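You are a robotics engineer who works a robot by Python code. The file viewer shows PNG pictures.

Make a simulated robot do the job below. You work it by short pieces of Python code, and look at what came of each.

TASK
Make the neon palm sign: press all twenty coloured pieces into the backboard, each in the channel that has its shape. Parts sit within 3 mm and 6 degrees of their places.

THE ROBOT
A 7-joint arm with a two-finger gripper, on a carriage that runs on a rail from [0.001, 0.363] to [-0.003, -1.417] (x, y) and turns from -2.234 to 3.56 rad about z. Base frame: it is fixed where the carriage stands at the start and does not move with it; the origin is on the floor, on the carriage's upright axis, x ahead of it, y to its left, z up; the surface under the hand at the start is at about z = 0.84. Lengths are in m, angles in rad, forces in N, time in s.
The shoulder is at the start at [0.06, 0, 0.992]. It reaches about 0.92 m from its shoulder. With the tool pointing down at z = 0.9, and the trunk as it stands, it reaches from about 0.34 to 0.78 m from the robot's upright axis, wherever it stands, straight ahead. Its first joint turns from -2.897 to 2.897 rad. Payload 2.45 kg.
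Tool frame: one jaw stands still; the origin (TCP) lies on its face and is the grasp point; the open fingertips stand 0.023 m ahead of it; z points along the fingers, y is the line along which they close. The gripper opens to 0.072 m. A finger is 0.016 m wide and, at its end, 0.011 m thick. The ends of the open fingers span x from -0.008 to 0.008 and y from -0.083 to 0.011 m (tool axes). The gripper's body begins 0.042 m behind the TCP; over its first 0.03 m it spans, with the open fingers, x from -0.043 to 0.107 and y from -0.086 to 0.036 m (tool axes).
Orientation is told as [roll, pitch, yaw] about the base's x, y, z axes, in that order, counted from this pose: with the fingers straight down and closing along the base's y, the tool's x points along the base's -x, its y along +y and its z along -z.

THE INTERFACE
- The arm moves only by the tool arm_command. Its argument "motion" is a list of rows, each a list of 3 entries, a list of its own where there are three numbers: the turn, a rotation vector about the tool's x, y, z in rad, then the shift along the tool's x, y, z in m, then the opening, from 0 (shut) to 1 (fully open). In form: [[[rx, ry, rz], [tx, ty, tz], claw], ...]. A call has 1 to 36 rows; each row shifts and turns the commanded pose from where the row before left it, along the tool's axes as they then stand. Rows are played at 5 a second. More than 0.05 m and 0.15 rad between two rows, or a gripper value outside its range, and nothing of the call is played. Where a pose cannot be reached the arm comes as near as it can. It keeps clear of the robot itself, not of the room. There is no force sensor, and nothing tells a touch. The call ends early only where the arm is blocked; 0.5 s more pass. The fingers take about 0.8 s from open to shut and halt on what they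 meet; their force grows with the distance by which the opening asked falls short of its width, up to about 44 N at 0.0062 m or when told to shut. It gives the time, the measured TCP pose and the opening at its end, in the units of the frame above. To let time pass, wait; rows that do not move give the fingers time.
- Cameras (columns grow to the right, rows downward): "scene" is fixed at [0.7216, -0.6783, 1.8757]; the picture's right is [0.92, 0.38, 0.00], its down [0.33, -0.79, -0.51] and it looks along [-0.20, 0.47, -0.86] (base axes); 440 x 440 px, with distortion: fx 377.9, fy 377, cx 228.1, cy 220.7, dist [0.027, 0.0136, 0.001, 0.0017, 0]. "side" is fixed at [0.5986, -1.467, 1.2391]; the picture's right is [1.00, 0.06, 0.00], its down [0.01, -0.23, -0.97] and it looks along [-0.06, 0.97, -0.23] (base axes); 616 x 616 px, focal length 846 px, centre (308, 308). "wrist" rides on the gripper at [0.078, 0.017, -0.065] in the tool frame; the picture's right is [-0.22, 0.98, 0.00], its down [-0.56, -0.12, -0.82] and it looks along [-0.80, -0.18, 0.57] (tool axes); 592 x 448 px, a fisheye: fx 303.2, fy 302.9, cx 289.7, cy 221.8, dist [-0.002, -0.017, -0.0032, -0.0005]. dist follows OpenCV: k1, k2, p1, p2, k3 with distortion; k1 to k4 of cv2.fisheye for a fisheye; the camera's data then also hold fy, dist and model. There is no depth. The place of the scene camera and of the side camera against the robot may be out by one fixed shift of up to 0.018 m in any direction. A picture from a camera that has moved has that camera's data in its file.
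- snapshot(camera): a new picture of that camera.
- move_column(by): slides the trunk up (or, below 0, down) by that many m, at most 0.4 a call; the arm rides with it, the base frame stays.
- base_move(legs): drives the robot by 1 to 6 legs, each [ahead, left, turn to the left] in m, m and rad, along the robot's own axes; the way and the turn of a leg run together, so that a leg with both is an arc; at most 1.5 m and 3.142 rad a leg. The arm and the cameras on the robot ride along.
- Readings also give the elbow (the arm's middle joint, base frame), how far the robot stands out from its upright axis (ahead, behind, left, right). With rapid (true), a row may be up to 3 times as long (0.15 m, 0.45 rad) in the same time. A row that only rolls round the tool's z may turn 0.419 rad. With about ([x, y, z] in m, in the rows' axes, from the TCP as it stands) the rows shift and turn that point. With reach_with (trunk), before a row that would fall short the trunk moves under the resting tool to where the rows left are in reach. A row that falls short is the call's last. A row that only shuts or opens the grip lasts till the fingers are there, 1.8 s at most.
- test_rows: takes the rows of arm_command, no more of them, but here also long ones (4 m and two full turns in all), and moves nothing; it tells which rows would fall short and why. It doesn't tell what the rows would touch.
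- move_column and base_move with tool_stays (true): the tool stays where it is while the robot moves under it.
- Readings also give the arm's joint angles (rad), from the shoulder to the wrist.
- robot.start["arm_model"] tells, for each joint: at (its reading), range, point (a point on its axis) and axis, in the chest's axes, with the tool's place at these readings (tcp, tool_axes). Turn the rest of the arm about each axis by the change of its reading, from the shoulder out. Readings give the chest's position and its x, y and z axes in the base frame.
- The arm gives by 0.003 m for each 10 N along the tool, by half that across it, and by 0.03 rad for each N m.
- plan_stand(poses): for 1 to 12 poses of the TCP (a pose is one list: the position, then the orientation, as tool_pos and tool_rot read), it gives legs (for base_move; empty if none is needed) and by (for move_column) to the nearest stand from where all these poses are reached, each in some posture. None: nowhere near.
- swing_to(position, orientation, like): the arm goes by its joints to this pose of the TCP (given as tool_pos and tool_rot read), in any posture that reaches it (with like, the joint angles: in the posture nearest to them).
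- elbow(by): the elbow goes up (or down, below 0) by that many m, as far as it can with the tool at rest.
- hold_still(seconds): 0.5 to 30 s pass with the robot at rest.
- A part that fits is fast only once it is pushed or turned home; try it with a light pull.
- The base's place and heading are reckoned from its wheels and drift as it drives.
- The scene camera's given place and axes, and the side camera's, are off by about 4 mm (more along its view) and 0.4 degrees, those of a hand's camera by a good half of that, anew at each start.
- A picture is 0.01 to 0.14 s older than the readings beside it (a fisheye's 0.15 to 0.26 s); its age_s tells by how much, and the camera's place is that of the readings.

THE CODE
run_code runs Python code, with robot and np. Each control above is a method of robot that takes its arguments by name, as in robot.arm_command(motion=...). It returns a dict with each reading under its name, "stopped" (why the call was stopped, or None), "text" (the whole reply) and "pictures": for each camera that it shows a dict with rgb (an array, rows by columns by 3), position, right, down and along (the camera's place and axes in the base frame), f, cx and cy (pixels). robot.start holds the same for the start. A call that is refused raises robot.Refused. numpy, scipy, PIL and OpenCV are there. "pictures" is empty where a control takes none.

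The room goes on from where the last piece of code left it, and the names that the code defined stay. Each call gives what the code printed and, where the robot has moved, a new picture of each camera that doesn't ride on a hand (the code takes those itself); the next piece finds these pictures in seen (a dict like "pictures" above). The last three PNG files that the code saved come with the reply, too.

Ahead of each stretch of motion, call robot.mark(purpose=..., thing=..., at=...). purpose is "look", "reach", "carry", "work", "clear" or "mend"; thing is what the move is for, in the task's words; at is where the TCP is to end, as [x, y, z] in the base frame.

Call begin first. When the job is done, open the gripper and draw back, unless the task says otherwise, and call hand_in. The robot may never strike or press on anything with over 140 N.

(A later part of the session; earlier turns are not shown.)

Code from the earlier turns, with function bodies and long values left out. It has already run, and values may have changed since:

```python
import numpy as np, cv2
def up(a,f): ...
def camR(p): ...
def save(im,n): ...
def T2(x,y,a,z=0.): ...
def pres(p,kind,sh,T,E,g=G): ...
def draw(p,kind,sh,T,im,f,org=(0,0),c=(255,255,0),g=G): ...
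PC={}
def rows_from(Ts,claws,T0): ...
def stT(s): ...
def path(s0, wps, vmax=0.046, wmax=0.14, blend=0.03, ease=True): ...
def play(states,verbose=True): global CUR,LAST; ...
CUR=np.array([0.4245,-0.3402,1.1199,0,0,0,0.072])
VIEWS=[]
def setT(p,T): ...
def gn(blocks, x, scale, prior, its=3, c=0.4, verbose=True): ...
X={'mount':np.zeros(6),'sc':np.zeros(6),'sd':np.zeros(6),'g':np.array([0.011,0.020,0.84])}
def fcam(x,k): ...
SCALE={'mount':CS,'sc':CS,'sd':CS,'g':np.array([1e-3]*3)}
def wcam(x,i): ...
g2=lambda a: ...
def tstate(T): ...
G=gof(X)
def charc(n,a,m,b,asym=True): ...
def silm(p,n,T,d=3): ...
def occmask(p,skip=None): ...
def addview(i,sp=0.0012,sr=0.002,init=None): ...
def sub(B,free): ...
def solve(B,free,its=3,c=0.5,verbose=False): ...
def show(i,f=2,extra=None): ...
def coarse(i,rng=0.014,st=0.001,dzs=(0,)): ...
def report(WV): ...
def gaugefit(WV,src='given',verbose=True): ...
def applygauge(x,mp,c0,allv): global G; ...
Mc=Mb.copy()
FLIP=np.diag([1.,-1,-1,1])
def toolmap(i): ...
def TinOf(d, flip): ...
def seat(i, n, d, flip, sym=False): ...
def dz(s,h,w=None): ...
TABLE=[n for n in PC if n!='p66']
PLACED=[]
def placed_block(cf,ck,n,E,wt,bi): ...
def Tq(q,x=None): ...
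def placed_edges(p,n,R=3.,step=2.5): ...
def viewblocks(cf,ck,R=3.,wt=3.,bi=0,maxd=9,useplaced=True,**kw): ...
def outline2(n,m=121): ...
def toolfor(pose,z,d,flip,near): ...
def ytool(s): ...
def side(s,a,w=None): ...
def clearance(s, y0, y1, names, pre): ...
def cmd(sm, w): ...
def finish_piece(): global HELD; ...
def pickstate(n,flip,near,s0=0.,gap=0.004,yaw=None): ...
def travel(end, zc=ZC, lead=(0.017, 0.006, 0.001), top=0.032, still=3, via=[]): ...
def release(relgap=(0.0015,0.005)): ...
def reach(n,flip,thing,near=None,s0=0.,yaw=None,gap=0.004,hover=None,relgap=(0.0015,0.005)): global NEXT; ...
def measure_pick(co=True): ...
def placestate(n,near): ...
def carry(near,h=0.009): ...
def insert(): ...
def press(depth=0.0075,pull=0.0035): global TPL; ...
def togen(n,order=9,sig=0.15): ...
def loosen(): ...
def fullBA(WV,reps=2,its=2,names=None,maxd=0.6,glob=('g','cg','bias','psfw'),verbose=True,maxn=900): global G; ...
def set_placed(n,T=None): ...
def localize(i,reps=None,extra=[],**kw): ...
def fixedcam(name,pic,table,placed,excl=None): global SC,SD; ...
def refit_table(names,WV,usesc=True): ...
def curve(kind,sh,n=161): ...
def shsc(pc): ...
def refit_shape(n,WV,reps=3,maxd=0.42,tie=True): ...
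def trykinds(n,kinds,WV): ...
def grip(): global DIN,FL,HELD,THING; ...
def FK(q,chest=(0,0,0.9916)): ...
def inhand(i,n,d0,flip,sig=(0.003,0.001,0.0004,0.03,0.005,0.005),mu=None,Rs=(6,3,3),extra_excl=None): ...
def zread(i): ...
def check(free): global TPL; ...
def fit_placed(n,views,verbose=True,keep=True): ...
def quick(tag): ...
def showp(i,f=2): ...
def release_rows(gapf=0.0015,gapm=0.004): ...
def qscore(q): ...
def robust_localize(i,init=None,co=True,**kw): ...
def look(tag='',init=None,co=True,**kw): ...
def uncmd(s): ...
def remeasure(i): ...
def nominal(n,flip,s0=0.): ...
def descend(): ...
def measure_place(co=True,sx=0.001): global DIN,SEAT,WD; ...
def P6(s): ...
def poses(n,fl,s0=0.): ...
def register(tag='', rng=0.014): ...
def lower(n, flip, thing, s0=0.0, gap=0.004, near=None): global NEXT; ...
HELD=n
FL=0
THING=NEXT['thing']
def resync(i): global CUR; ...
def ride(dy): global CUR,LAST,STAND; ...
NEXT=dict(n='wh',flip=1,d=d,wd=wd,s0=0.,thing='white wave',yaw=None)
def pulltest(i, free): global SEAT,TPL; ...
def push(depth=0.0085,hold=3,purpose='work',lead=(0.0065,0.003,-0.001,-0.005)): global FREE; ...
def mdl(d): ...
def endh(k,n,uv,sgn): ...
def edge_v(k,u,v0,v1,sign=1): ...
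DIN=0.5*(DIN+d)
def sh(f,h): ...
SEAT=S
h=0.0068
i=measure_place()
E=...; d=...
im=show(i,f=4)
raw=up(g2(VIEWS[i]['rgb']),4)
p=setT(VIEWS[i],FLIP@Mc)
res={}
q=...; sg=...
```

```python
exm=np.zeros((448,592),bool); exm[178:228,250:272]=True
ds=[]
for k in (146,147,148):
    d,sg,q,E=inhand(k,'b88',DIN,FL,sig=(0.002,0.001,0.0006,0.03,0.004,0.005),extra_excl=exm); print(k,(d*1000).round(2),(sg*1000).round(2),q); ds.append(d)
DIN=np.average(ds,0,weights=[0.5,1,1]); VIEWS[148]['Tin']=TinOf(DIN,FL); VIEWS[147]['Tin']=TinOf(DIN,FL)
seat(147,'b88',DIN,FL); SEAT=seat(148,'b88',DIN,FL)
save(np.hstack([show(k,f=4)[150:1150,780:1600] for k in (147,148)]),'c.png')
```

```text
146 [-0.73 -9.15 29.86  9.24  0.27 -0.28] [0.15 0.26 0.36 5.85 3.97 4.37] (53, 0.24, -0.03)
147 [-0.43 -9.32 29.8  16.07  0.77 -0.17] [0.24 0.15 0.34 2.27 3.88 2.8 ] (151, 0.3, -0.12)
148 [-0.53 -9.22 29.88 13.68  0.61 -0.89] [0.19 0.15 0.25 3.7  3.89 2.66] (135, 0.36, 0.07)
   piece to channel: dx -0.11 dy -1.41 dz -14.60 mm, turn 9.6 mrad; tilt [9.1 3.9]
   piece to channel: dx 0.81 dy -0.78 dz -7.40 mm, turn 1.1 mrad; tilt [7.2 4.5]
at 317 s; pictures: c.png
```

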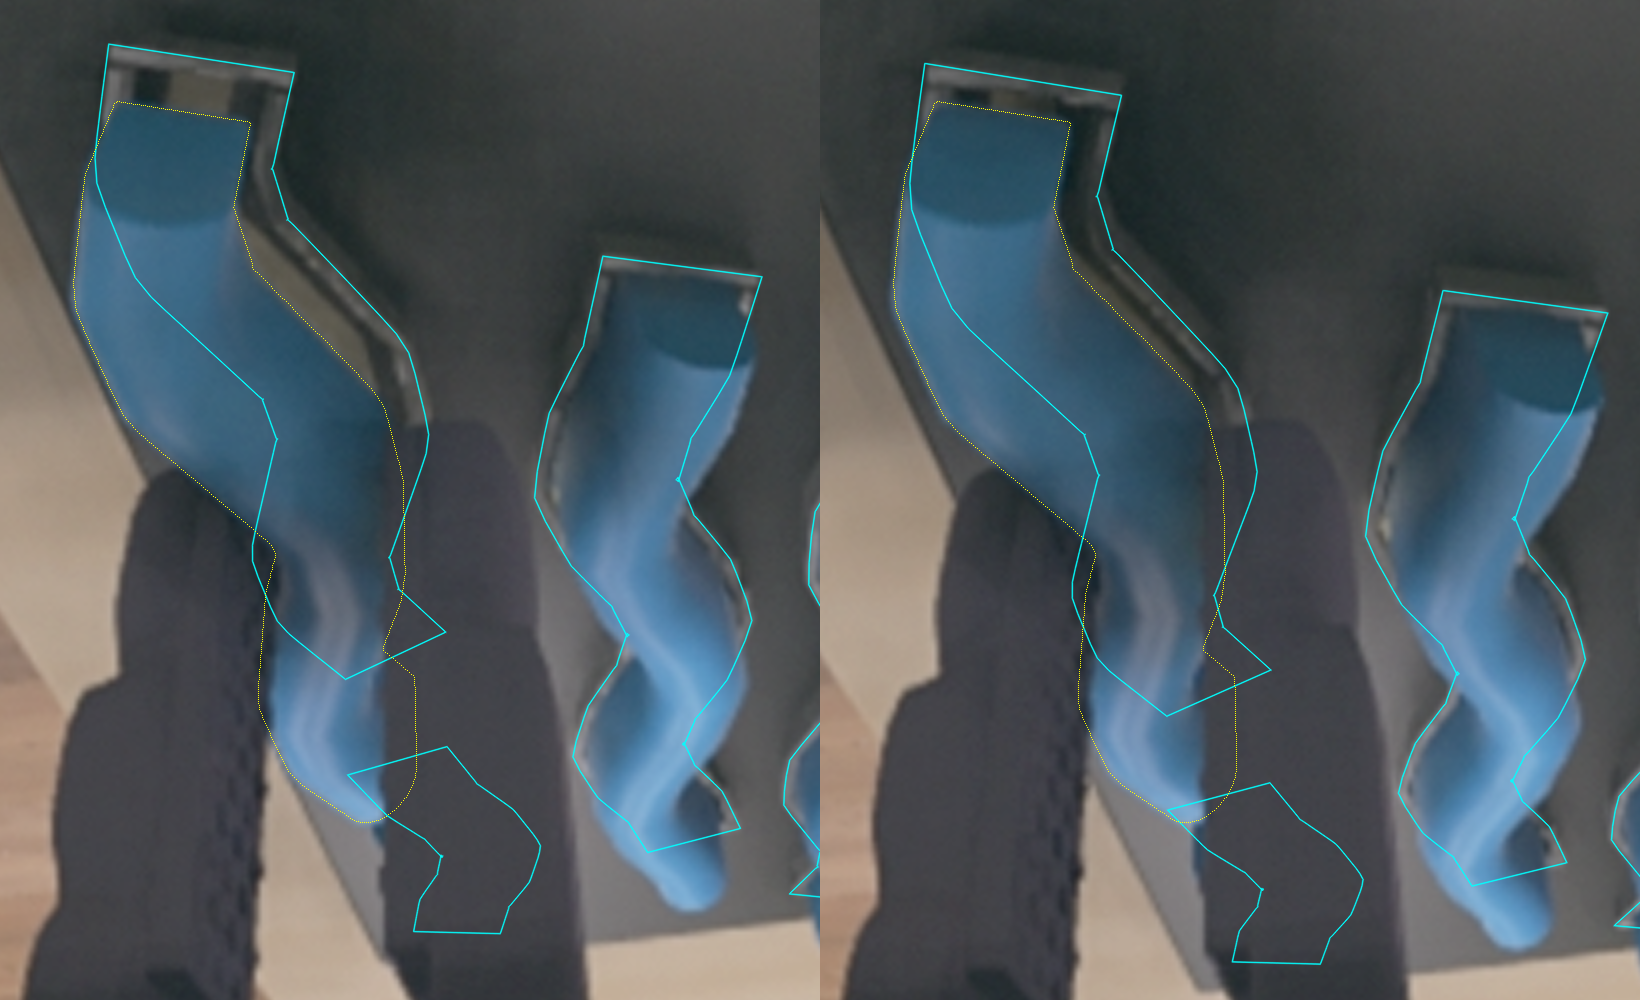

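```python
S=SEAT.copy(); robot.mark(purpose='work',thing=THING,at=S[:3].tolist())
play([dz(S,h) for h in (0.0068,0.0056,0.003,0.001,-0.0005,-0.0005,-0.0005)])
j=look('in b88',init=X['v148'],co=False); seat(j,HELD,DIN,FL); h0=(toolmap(j)@TinOf(DIN,FL))[2,3]-X['cg'][0]
d,sg_,q,E=inhand(j,'b88',DIN,FL,sig=(0.001,0.001,0.0005,0.02,0.005,0.02),extra_excl=exm); print((d*1000).round(2),q)
save(show(j,f=4)[150:1150,780:1900],'a.png')
```

```text
t 318.5 pos [0.435, -0.1025, 0.8846] rot [0.002, 0.008, -1.558] w 0.0130 q [-0.81, 0.553, -0.347, 2.059, 0.173, 0.67, 1.613] stop None | off mm [1.6 2.7 5.6]
view 149 in b88 dv [-1.9  0.3  0.8 -3.6  1.5 -3. ] sg [0.12 0.08 0.12] score 1.18 {'c_b88': 0.24, 'q_p66': 0.1, 'q_p35': 0.94, 'q_b120': 0.34, 'q_b146': 0.79, 'q_sun': 0.35, 'q_isl': 0.65}
   map-cmd [-0.4  3.9  6.1 -3.8 -3.   5.3]
   piece to channel: dx 0.10 dy 0.50 dz -0.62 mm, turn -0.9 mrad; tilt [4.7 3.7]
[-0.43 -9.1  29.75 13.65  1.23  0.85] (94, 0.6, 0.11)
at 319 s; pictures: scene, side, a.png
```

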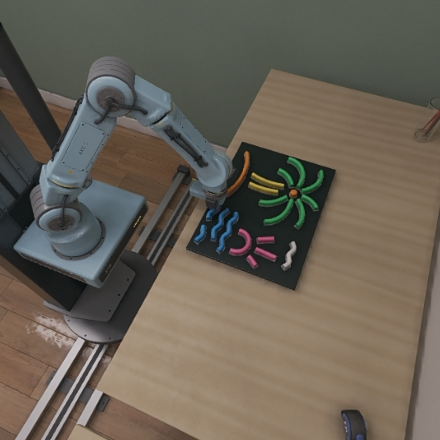

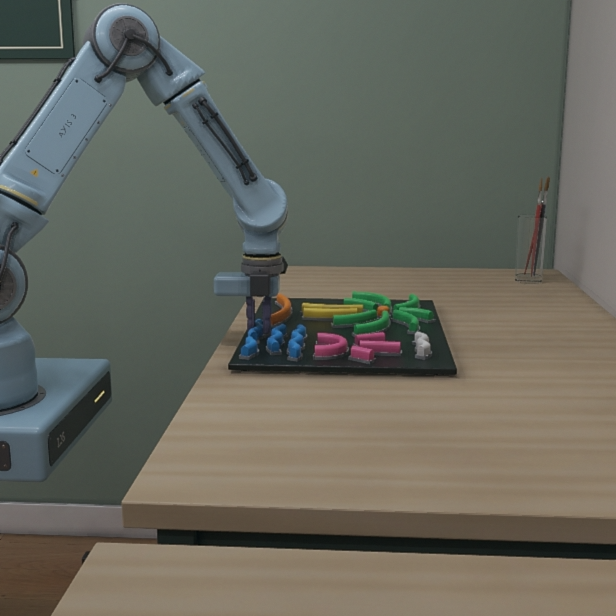

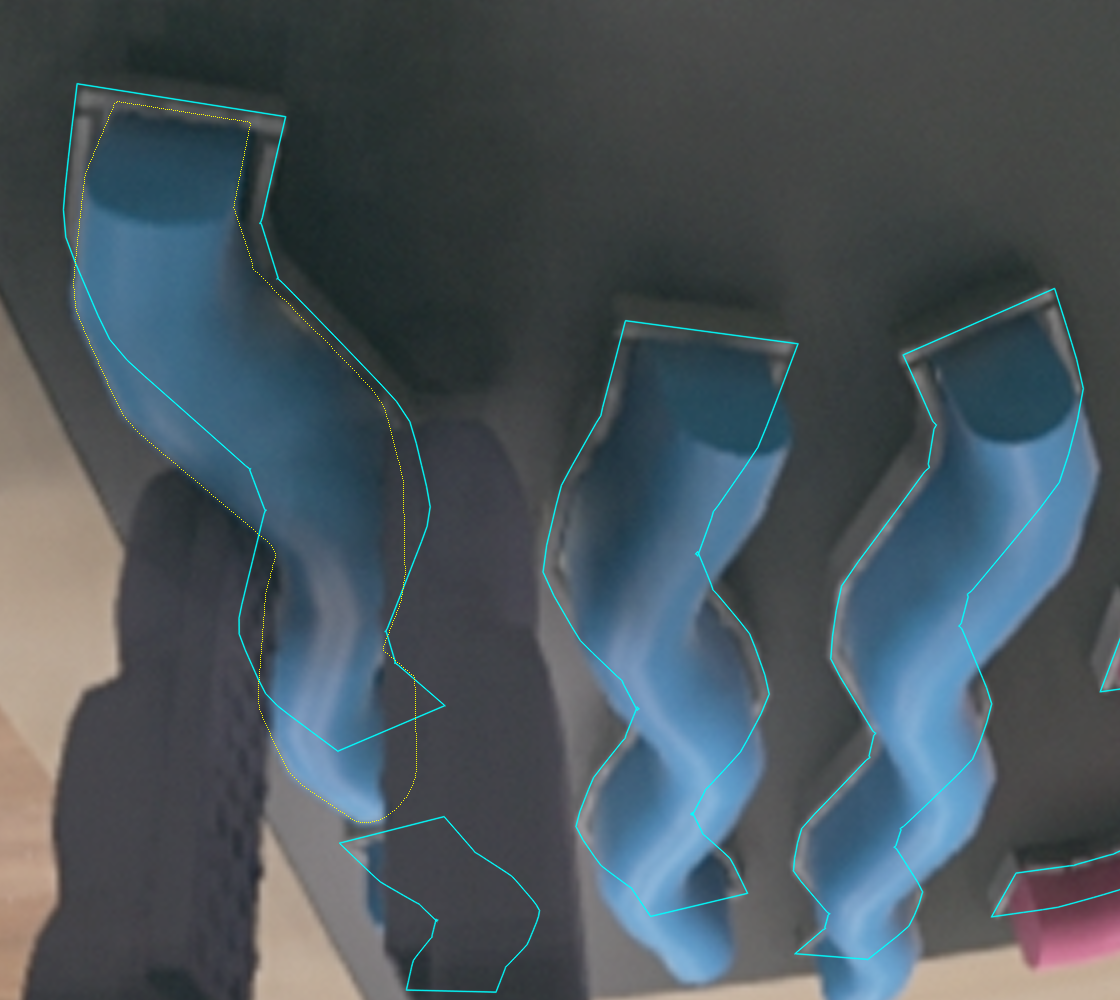

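```python
FREE=0.0047
play([dz(S,h) for h in (-0.005,-0.0085,-0.0085,-0.0085)])
k=look('press b88',init=X['v149'],co=False); print('tcp z change',(toolmap(k)[2,3]-toolmap(149)[2,3])*1000)
if abs(toolmap(k)[2,3]-toolmap(149)[2,3])<0.0007:
    i,ok=pulltest(k,FREE); save(showp(i),'a.png')
```

```text
t 319.4 pos [0.435, -0.1026, 0.8846] rot [0.0, 0.009, -1.558] w 0.0130 q [-0.81, 0.557, -0.346, 2.056, 0.175, 0.674, 1.611] stop None | off mm [ 1.6  2.6 13.6]
view 150 press b88 dv [-1.9  0.3  0.6 -3.3  2.6 -2.1] sg [0.12 0.08 0.11] score 0.92 {'c_b88': 0.26, 'q_p66': 0.13, 'q_p35': 0.69, 'q_b120': 0.34, 'q_b146': 0.53, 'q_sun': 0.29, 'q_isl': 0.33}
   map-cmd [-0.3  4.  14.1 -3.9 -2.6  6.4]
tcp z change 0.04127425210687097
   piece to channel: dx -0.02 dy 0.39 dz -0.65 mm, turn -0.8 mrad; tilt [5.9 3.3]
t 320.7 pos [0.4349, -0.1026, 0.8846] rot [0.002, 0.009, -1.558] w 0.0130 q [-0.81, 0.552, -0.347, 2.061, 0.175, 0.67, 1.611] stop None | off mm [1.5 2.6 2.1]
view 151 pull b88 dv [-2.   0.3  0.6 -3.1  2.8 -2.1] sg [0.12 0.08 0.1 ] score 1.05 {'c_b88': 0.25, 'q_p66': 0.16, 'q_p35': 0.74, 'q_b120': 0.34, 'q_b146': 0.68, 'q_sun': 0.35, 'q_isl': 0.48}
   map-cmd [-0.4  4.   2.6 -3.4 -1.8  6.9]
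   FAST free 4.7 delta -2.6 depth 0.65 moved [-0.07  0.1   0.02] read rise [0.1 0.  1.5]
at 321 s; pictures: scene, side, a.png
```

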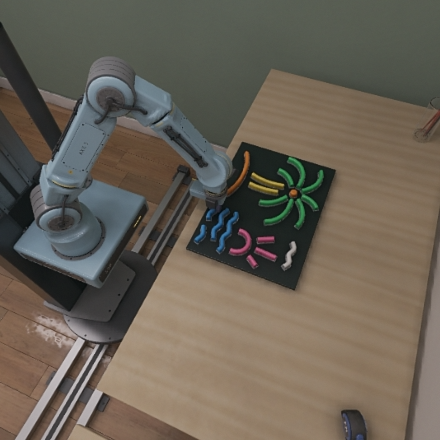

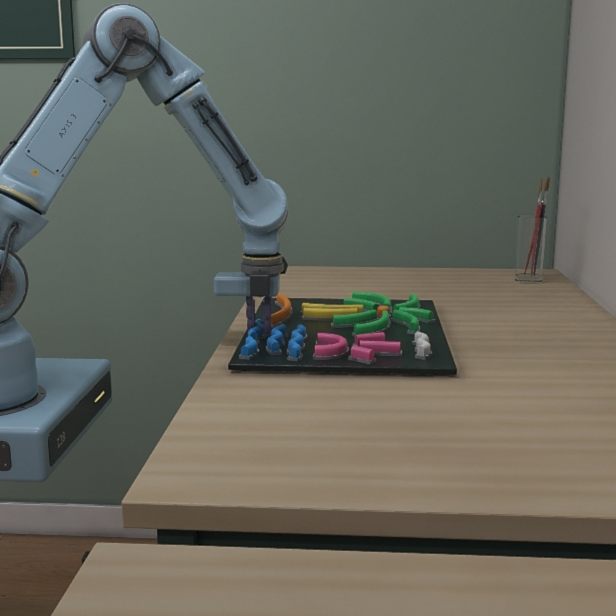

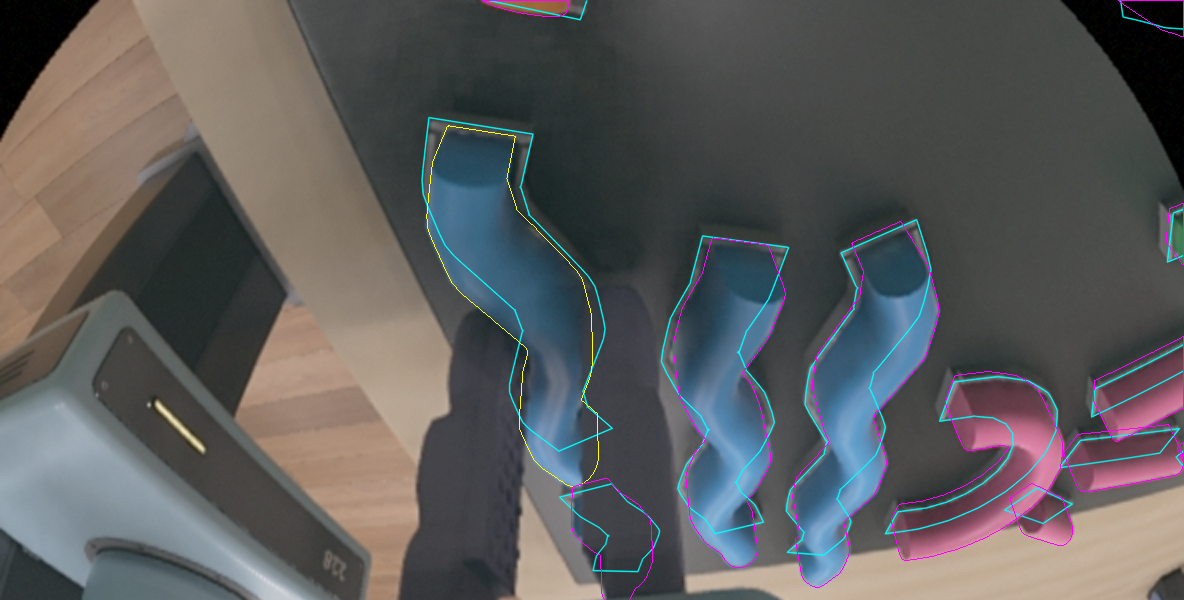

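```python
release()
a=CUR.copy(); a[2]=0.925; e=CUR.copy(); e[:4]=[0.43,-0.06,1.03,-0.35]; e[6]=0.072
robot.mark(purpose='clear',thing='neon palm sign',at=e[:3].tolist())
S=path(CUR,[a,e],blend=0.02); S[S[:,2]<0.92,6]=CUR[6]
print(robot.test_rows(motion=rows_from([stT(q) for q in S],S[:,6]/0.072,stT(CUR)))['text'])
play(np.vstack([S,e,e,e]))
i=look('final',co=True); save(showp(i),'a.png'); save(up(g2(VIEWS[i]['rgb']),2),'b.png')
print(len(PLACED),PLACED,TABLE)
```

```text
every row is in reach
t 324.6 pos [0.4316, -0.0579, 1.0344] rot [0.003, 0.006, -0.36] w 0.0700 q [-0.723, 0.34, -0.12, 1.808, -0.265, 1.171, 0.625] stop None | off mm [1.6 2.1 4.4]
view 152 final dv [ 0.2 -1.6 -0.9 -2.7  0.6 -1.8] sg [0.34 0.2  0.18] score 0.78 {'q_p35': 0.46, 'q_g4': 0.55, 'q_b58': 0.39, 'q_b120': 0.31, 'q_b146': 0.3, 'q_sun': 0.29, 'q_g5': 0.28, 'q_isl': 0.17, 'q_g6': 0.27, 'q_y1': 0.28, 'q_y2': 0.23, 'q_g2': 0.91, 'q_g3': 0.23, 'q_b88': 0.27}
   map-cmd [-1.   2.5  5.9 -8.2  2.7  3.9]
20 ['p66', 'dot', 'p35', 'g4', 'b58', 'b120', 'b146', 'g1', 'sun', 'g5', 'isl', 'g6', 'g7', 'y1', 'y2', 'g2', 'wh', 'p47', 'g3', 'b88'] []
at 325 s; pictures: scene, side, a.png, b.png
```

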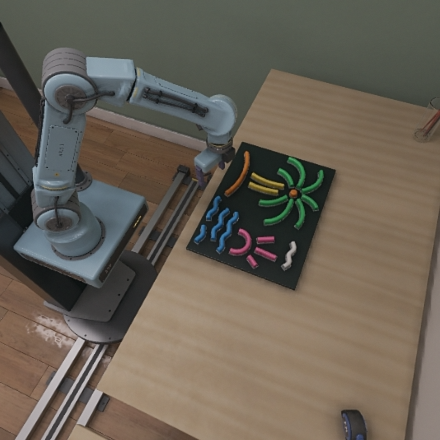

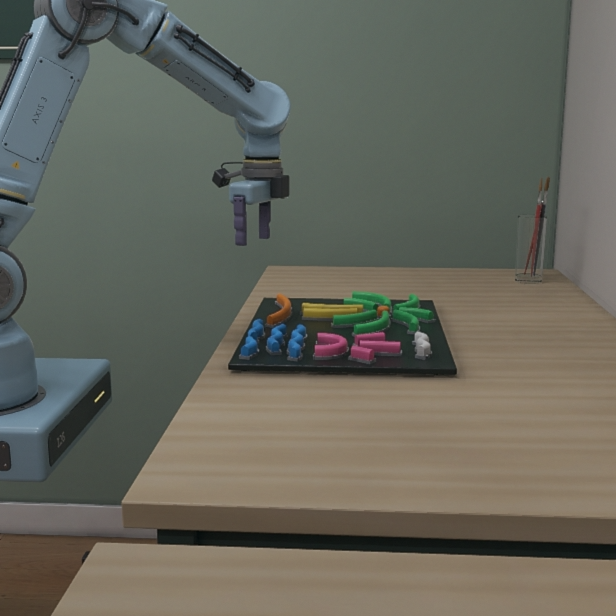

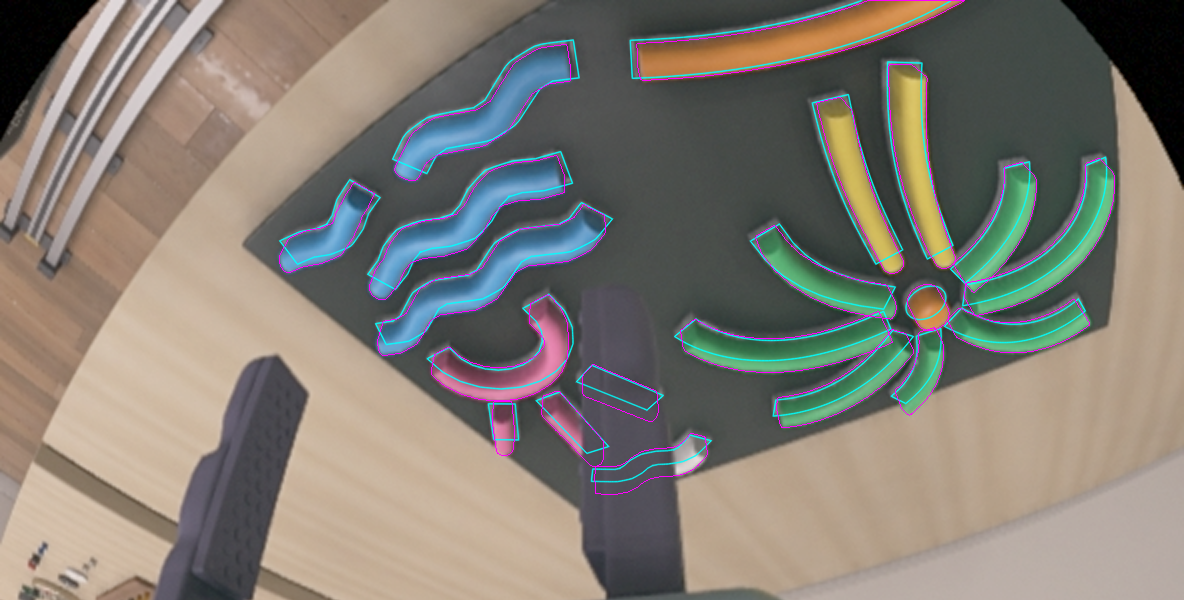

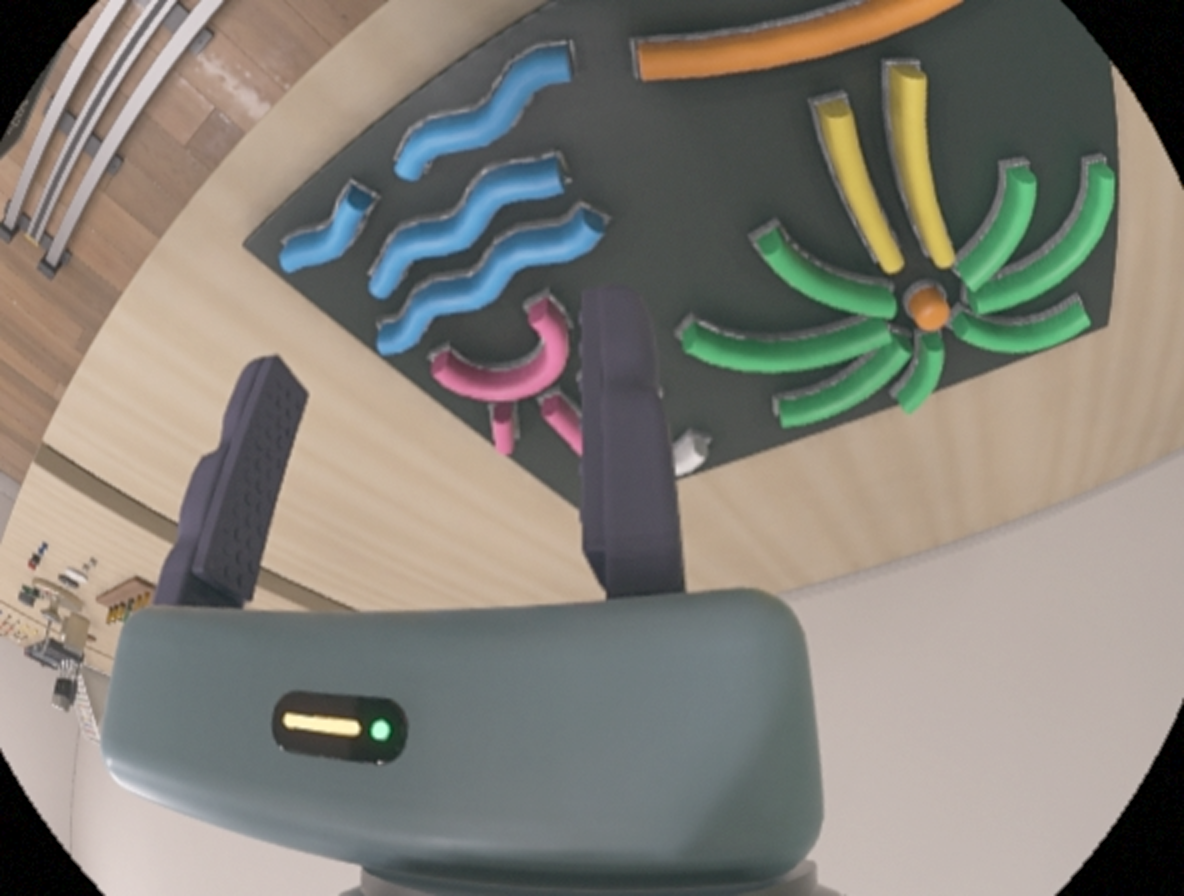

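```python
vs=[105,110,111,116,119,122,123,128,131,137,141,147,149,152]
for n in PLACED:
    r=fit_placed(n,vs,keep=False)
    if r is None: print('   no edges',n)
sc=robot.snapshot(camera='scene')['pictures']['scene']; sd=robot.snapshot(camera='side')['pictures']['side']
p=dict(fcam(X,'sc')); f=6; im=up(sc['rgb'],f)
for n in PLACED: draw(p,PC[n]['kind'],X['s_'+n],T2(*X['c_'+n],X['cg'][0]+0.0006),im,f,g=G,c=(255,255,255))
save(im[130*f:300*f,175*f:345*f],'a.png')
p=dict(fcam(X,'sd')); im=up(sd['rgb'],f)
for n in PLACED: draw(p,PC[n]['kind'],X['s_'+n],T2(*X['c_'+n],X['cg'][0]+0.0006),im,f,g=G,c=(255,255,255))
save(im[275*f:385*f,220*f:465*f],'b.png')
save(np.hstack([up(robot.start['pictures']['scene']['rgb'],2),up(sc['rgb'],2)]),'c.png')
```

```text
seated p66 off [-0.28 -0.01 -8.42  0.62 -0.35] +- [0.09 0.03 1.46 0.11 2.14] bias [0.06] [(35, 0.16), (123, 0.22), (126, 0.17), (80, 0.15), (80, 0.14), (45, 0.29), (38, 0.32), (16, 0.15)]
   seated dot off [0.18 0.09 0.   0.51 0.  ] +- [0.08 0.09 0.   0.22 0.  ] bias [0.2] [(25, 0.17), (23, 0.23), (60, 0.21), (59, 0.24), (16, 0.38)]
   seated p35 off [  0.39  -0.17 -11.03  -0.02   1.14] +- [0.18 0.17 5.32 0.18 7.35] bias [0.12] [(15, 0.4), (11, 0.14), (52, 0.49), (61, 0.31), (22, 0.52), (20, 0.66), (20, 0.52)]
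   seated g4 off [-0.08 -0.14  1.67  0.66  0.67] +- [0.07 0.06 1.23 0.12 2.47] bias [-0.06] [(32, 0.44), (69, 0.16), (100, 0.28), (18, 0.23), (59, 0.17), (58, 0.14), (38, 0.23), (36, 0.33), (95, 0.51), (94, 0.49), (19, 0.51)]
   seated b58 off [ 0.09 -0.03  4.65 -0.09  1.28] +- [0.22 0.43 9.89 0.39 8.87] bias [0.06] [(22, 0.44), (39, 0.28)]
   seated b120 off [-0.03  0.15 -8.77  0.85 -1.84] +- [0.05 0.12 1.29 0.12 1.98] bias [-0.03] [(28, 0.23), (15, 0.76), (30, 0.33), (102, 0.33), (89, 0.23), (54, 0.34)]
   seated b146 off [-0.16 -0.01 -2.75  0.75 -0.26] +- [0.08 0.14 1.53 0.11 1.81] bias [-0.09] [(23, 0.33), (11, 0.26), (22, 0.22), (16, 0.19), (18, 0.23), (9, 1.26), (92, 0.72), (83, 0.73), (84, 0.22)]
   seated g1 off [-0.21  0.16  7.9   0.61  2.38] +- [0.09 0.2  2.09 0.14 1.74] bias [0.11] [(125, 0.34), (48, 1.03), (42, 0.48), (176, 0.53), (33, 0.31), (34, 0.4), (9, 0.2)]
   seated sun off [-0.03  0.2   1.32  0.56 -4.4 ] +- [0.04 0.07 2.21 0.07 1.68] bias [-0.03] [(34, 0.16), (55, 0.19), (60, 0.45), (59, 0.37), (165, 0.19), (189, 0.15), (29, 0.31), (22, 0.41), (75, 0.35), (75, 0.3), (52, 0.3)]
   seated g5 off [0.02 0.27 6.12 0.63 0.16] +- [0.07 0.12 1.35 0.11 1.61] bias [0.01] [(66, 0.33), (11, 0.44), (87, 0.47), (69, 0.38), (120, 0.33), (133, 0.43), (23, 0.24)]
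   seated isl off [-0.08  0.39  2.98  0.61  0.03] +- [0.13 0.1  2.17 0.23 2.42] bias [-0.02] [(18, 0.3), (23, 0.38), (44, 0.32), (42, 0.25), (16, 0.24), (100, 0.15)]
   seated g6 off [ 0.01  0.33  0.55  0.51 -5.75] +- [0.08 0.04 1.61 0.14 2.84] bias [0.15] [(125, 0.39), (48, 0.18), (47, 0.23), (118, 0.38), (113, 0.41), (31, 0.29)]
   seated g7 off [-0.21  0.08  1.92  0.42 -0.01] +- [0.18 0.18 3.21 0.17 4.63] bias [0.22] [(11, 0.38), (68, 0.36), (96, 0.22), (102, 0.29), (18, 0.34), (16, 0.36)]
   seated y1 off [ 0.01 -0.05 -4.02  0.71 -0.96] +- [0.22 0.04 1.2  0.14 2.75] bias [-0.02] [(98, 0.21), (177, 0.19), (13, 0.13), (12, 0.18), (21, 0.13), (15, 0.2), (61, 0.27)]
   seated y2 off [-0.31 -0.22  2.63  0.71  0.7 ] +- [0.21 0.18 4.11 0.16 2.86] bias [0.09] [(59, 0.17), (61, 0.19), (23, 0.1), (18, 0.17), (70, 0.19)]
   seated g2 off [-0.05  0.53 -3.04  0.35  3.58] +- [0.3  0.44 5.88 0.27 4.24] bias [0.18] [(40, 0.25), (37, 0.15), (42, 0.78)]
   seated wh off [ 0.18  0.14 -3.94  0.4  -3.7 ] +- [ 0.56  0.28 11.87  0.29  6.32] bias [0.13] [(50, 0.41), (61, 0.28)]
   seated p47 off [ 0.31 -0.16 -3.97  0.19 -2.02] +- [ 0.33  0.43 14.26  0.27  7.86] bias [0.16] [(12, 0.18), (12, 0.22), (19, 0.08)]
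   seated g3 off [-0.11  0.45 -2.5   0.21 -0.49] +- [ 0.95  0.78 15.01  0.79  9.19] bias [0.15] [(40, 0.21)]
   seated b88 off [ 0.07 -0.35  1.84  0.34 -1.19] +- [0.28 0.43 5.72 0.89 9.19] bias [0.03] [(71, 0.21)]
at 325 s; pictures: a.png, b.png, c.png
```

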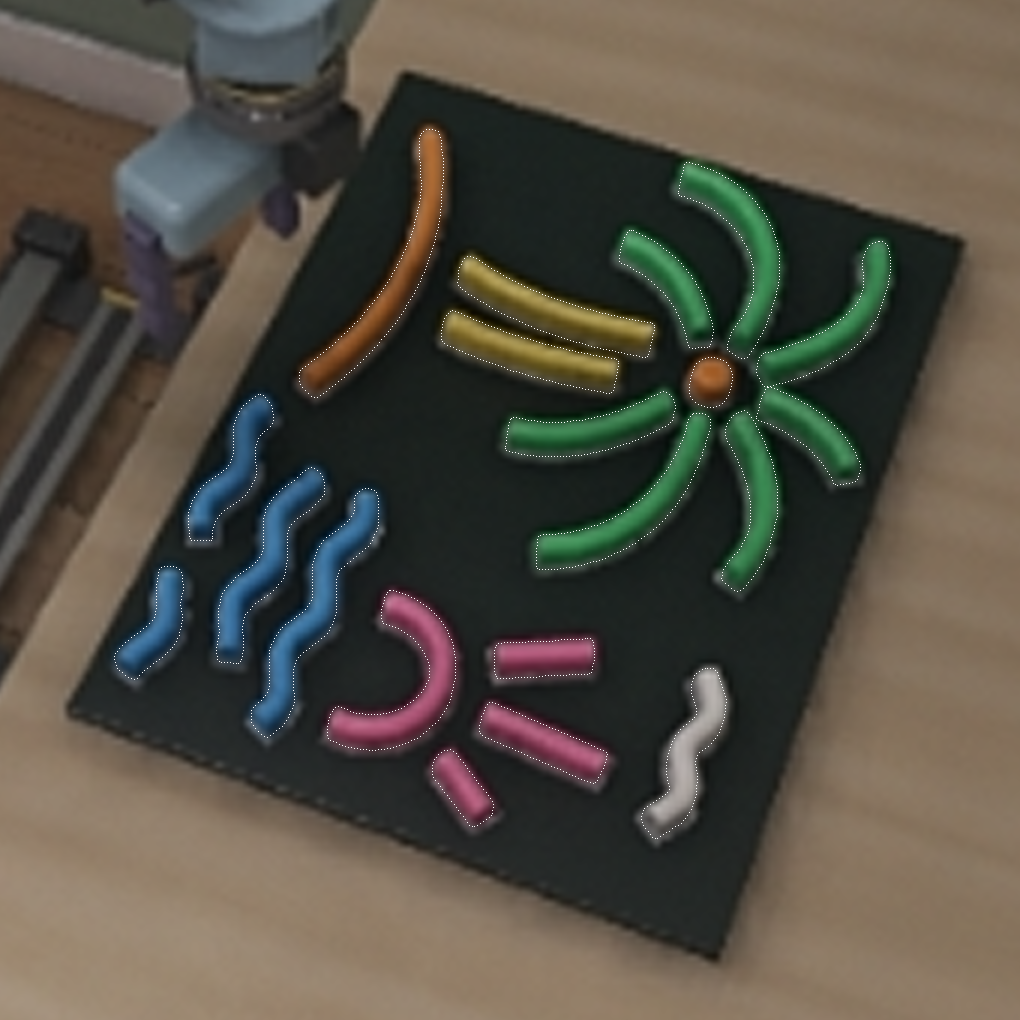

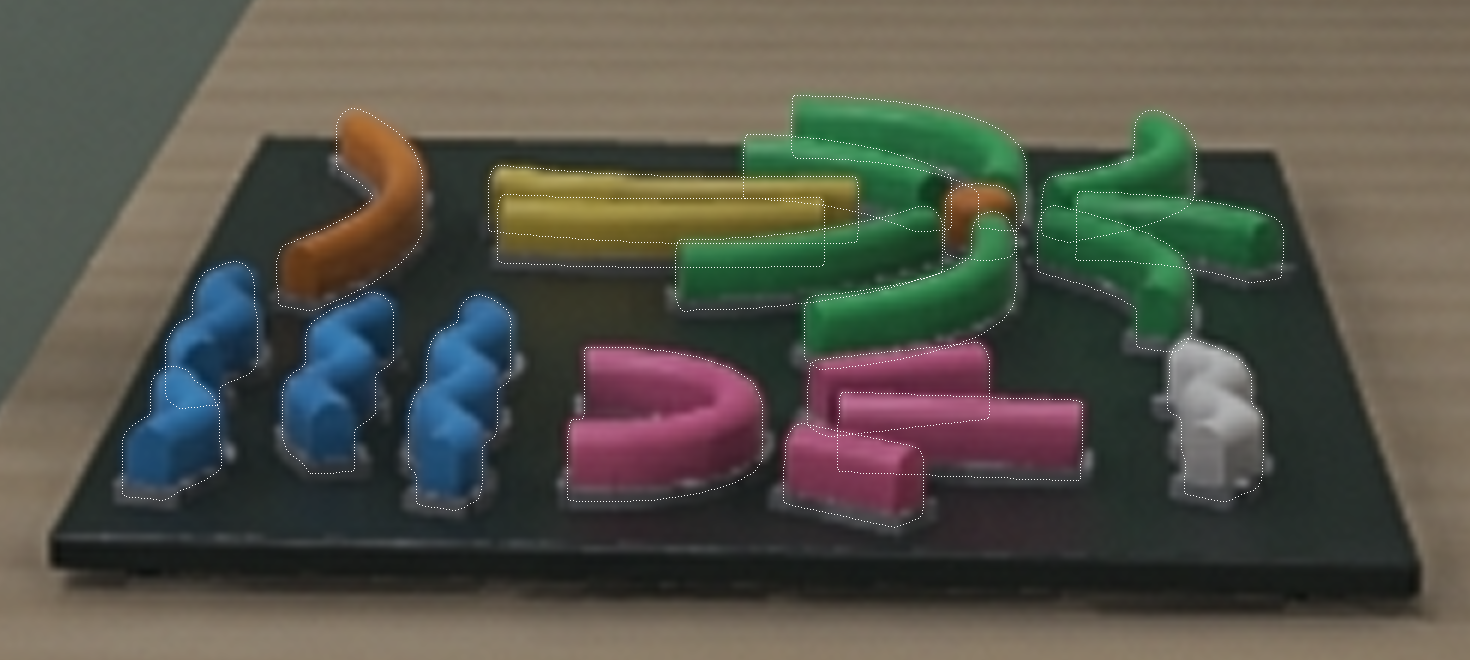

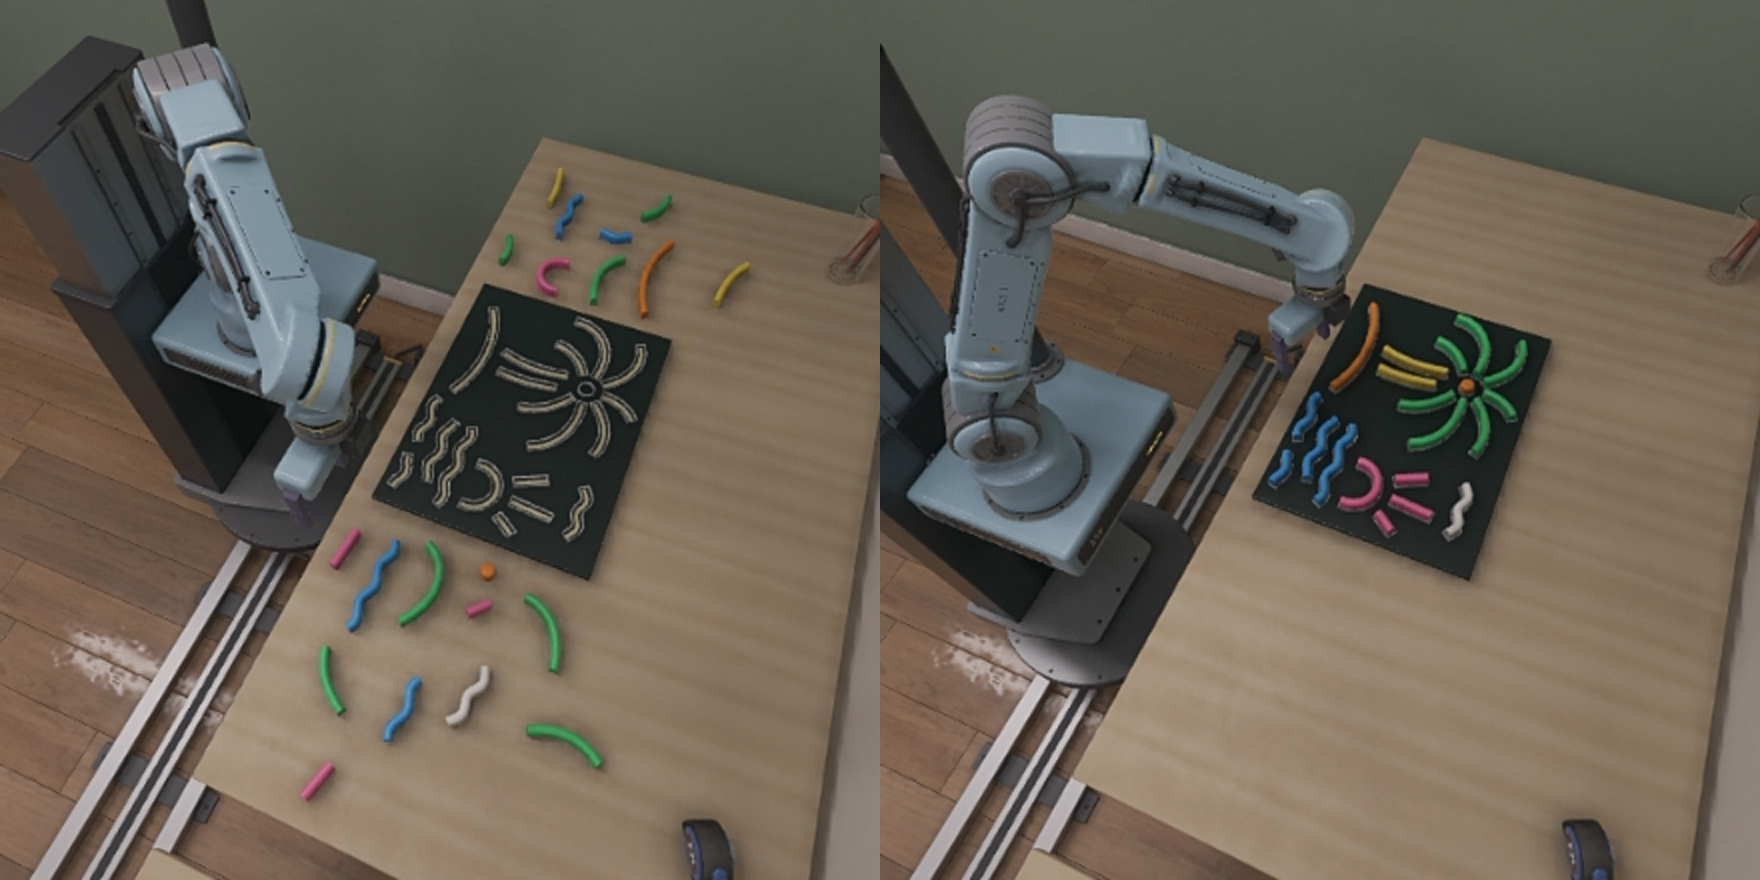

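```python
lastpull={}
for k,v in enumerate(VIEWS):
    if v.get('held') and v['tag'].split()[0] in('pull','step') and 'v%d'%k in X: lastpull[v['held']]=k
import io,contextlib
for n in PLACED:
    k=lastpull[n]; p=dict(wcam(X,k)); p['placed']=list(p['placed'])+[n]; p['held']=None
    with contextlib.redirect_stdout(io.StringIO()): now=fit_placed(n,vs,keep=False)
    x={'q':np.r_[X['c_'+n],0.0006,0,0],'b':np.zeros(1)}; q0=X['q_'+n].copy()
    for R in (4,3):
        X['q_'+n][:]=x['q']; E=placed_edges(p,n,R=R,step=1.5)
        if len(E)<8: break
        sg,allr=gn([(['q','b'],lambda x:pres(p,PC[n]['kind'],X['s_'+n],Tq(x['q']),E,G)-x['b'][0],1.)],x,{'q':SCALE['q_'+n],'b':np.array([0.3])},{'q':(np.r_[X['c_'+n],0.0006,0,0],np.array([1e-3,1e-3,0.02*(n!='dot'),1e-4,0,0])),'b':(np.zeros(1),np.array([0.3]))},its=4,c=0.5,verbose=False)
    X['q_'+n][:]=q0
    print('%-5s view %3d'%(n,k),'then',((x['q'][:3]-X['c_'+n])*1000).round(2),'now',((now[:3]-X['c_'+n])*1000).round(2),len(E))
```

```text
p66   view  11 then [-0.28 -0.44 -8.86] now [-0.28 -0.01 -8.42] 39
dot   view  16 then [0.4  0.21 0.  ] now [0.18 0.09 0.  ] 11
p35   view  20 then [-0.04  0.03 -5.1 ] now [  0.39  -0.17 -11.03] 21
g4    view  24 then [-0.2  -0.31 -1.77] now [-0.08 -0.14  1.67] 86
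b58   view  50 then [ 0.12  0.24 -2.02] now [ 0.09 -0.03  4.65] 46
b120  view  60 then [ 0.07 -0.02 -7.13] now [-0.03  0.15 -8.77] 98
b146  view  65 then [ 0.06  0.12 -2.34] now [-0.16 -0.01 -2.75] 101
g1    view  70 then [ 0.25 -0.31 -0.65] now [-0.21  0.16  7.9 ] 148
sun   view  77 then [-0.01 -0.19 -1.62] now [-0.03  0.2   1.32] 113
g5    view  82 then [-0.08  0.06  4.33] now [0.02 0.27 6.12] 127
isl   view  88 then [-0.01  0.04  2.14] now [-0.08  0.39  2.98] 62
g6    view  93 then [-0.07 -0.01 -0.15] now [0.01 0.33 0.55] 48
g7    view 102 then [-0.29 -0.26  3.29] now [-0.21  0.08  1.92] 60
y1    view 107 then [ 0.14 -0.06  4.57] now [ 0.01 -0.05 -4.02] 41
y2    view 113 then [-0.48  0.03 -0.66] now [-0.31 -0.22  2.63] 29
g2    view 118 then [-0.46 -0.25  2.32] now [-0.05  0.53 -3.04] 104
wh    view 125 then [ 0.08 -0.19 -6.63] now [ 0.18  0.14 -3.94] 33
p47   view 134 then [-0.4   0.41 20.12] now [ 0.31 -0.16 -3.97] 27
g3    view 144 then [-0.07  0.33  1.14] now [-0.11  0.45 -2.5 ] 69
b88   view 151 then [ 0.17 -0.58  5.63] now [ 0.07 -0.35  1.84] 99
at 325 s; pictures: none, as the robot has not moved
```

Request:
hand_in()

```text
Handed in.
```

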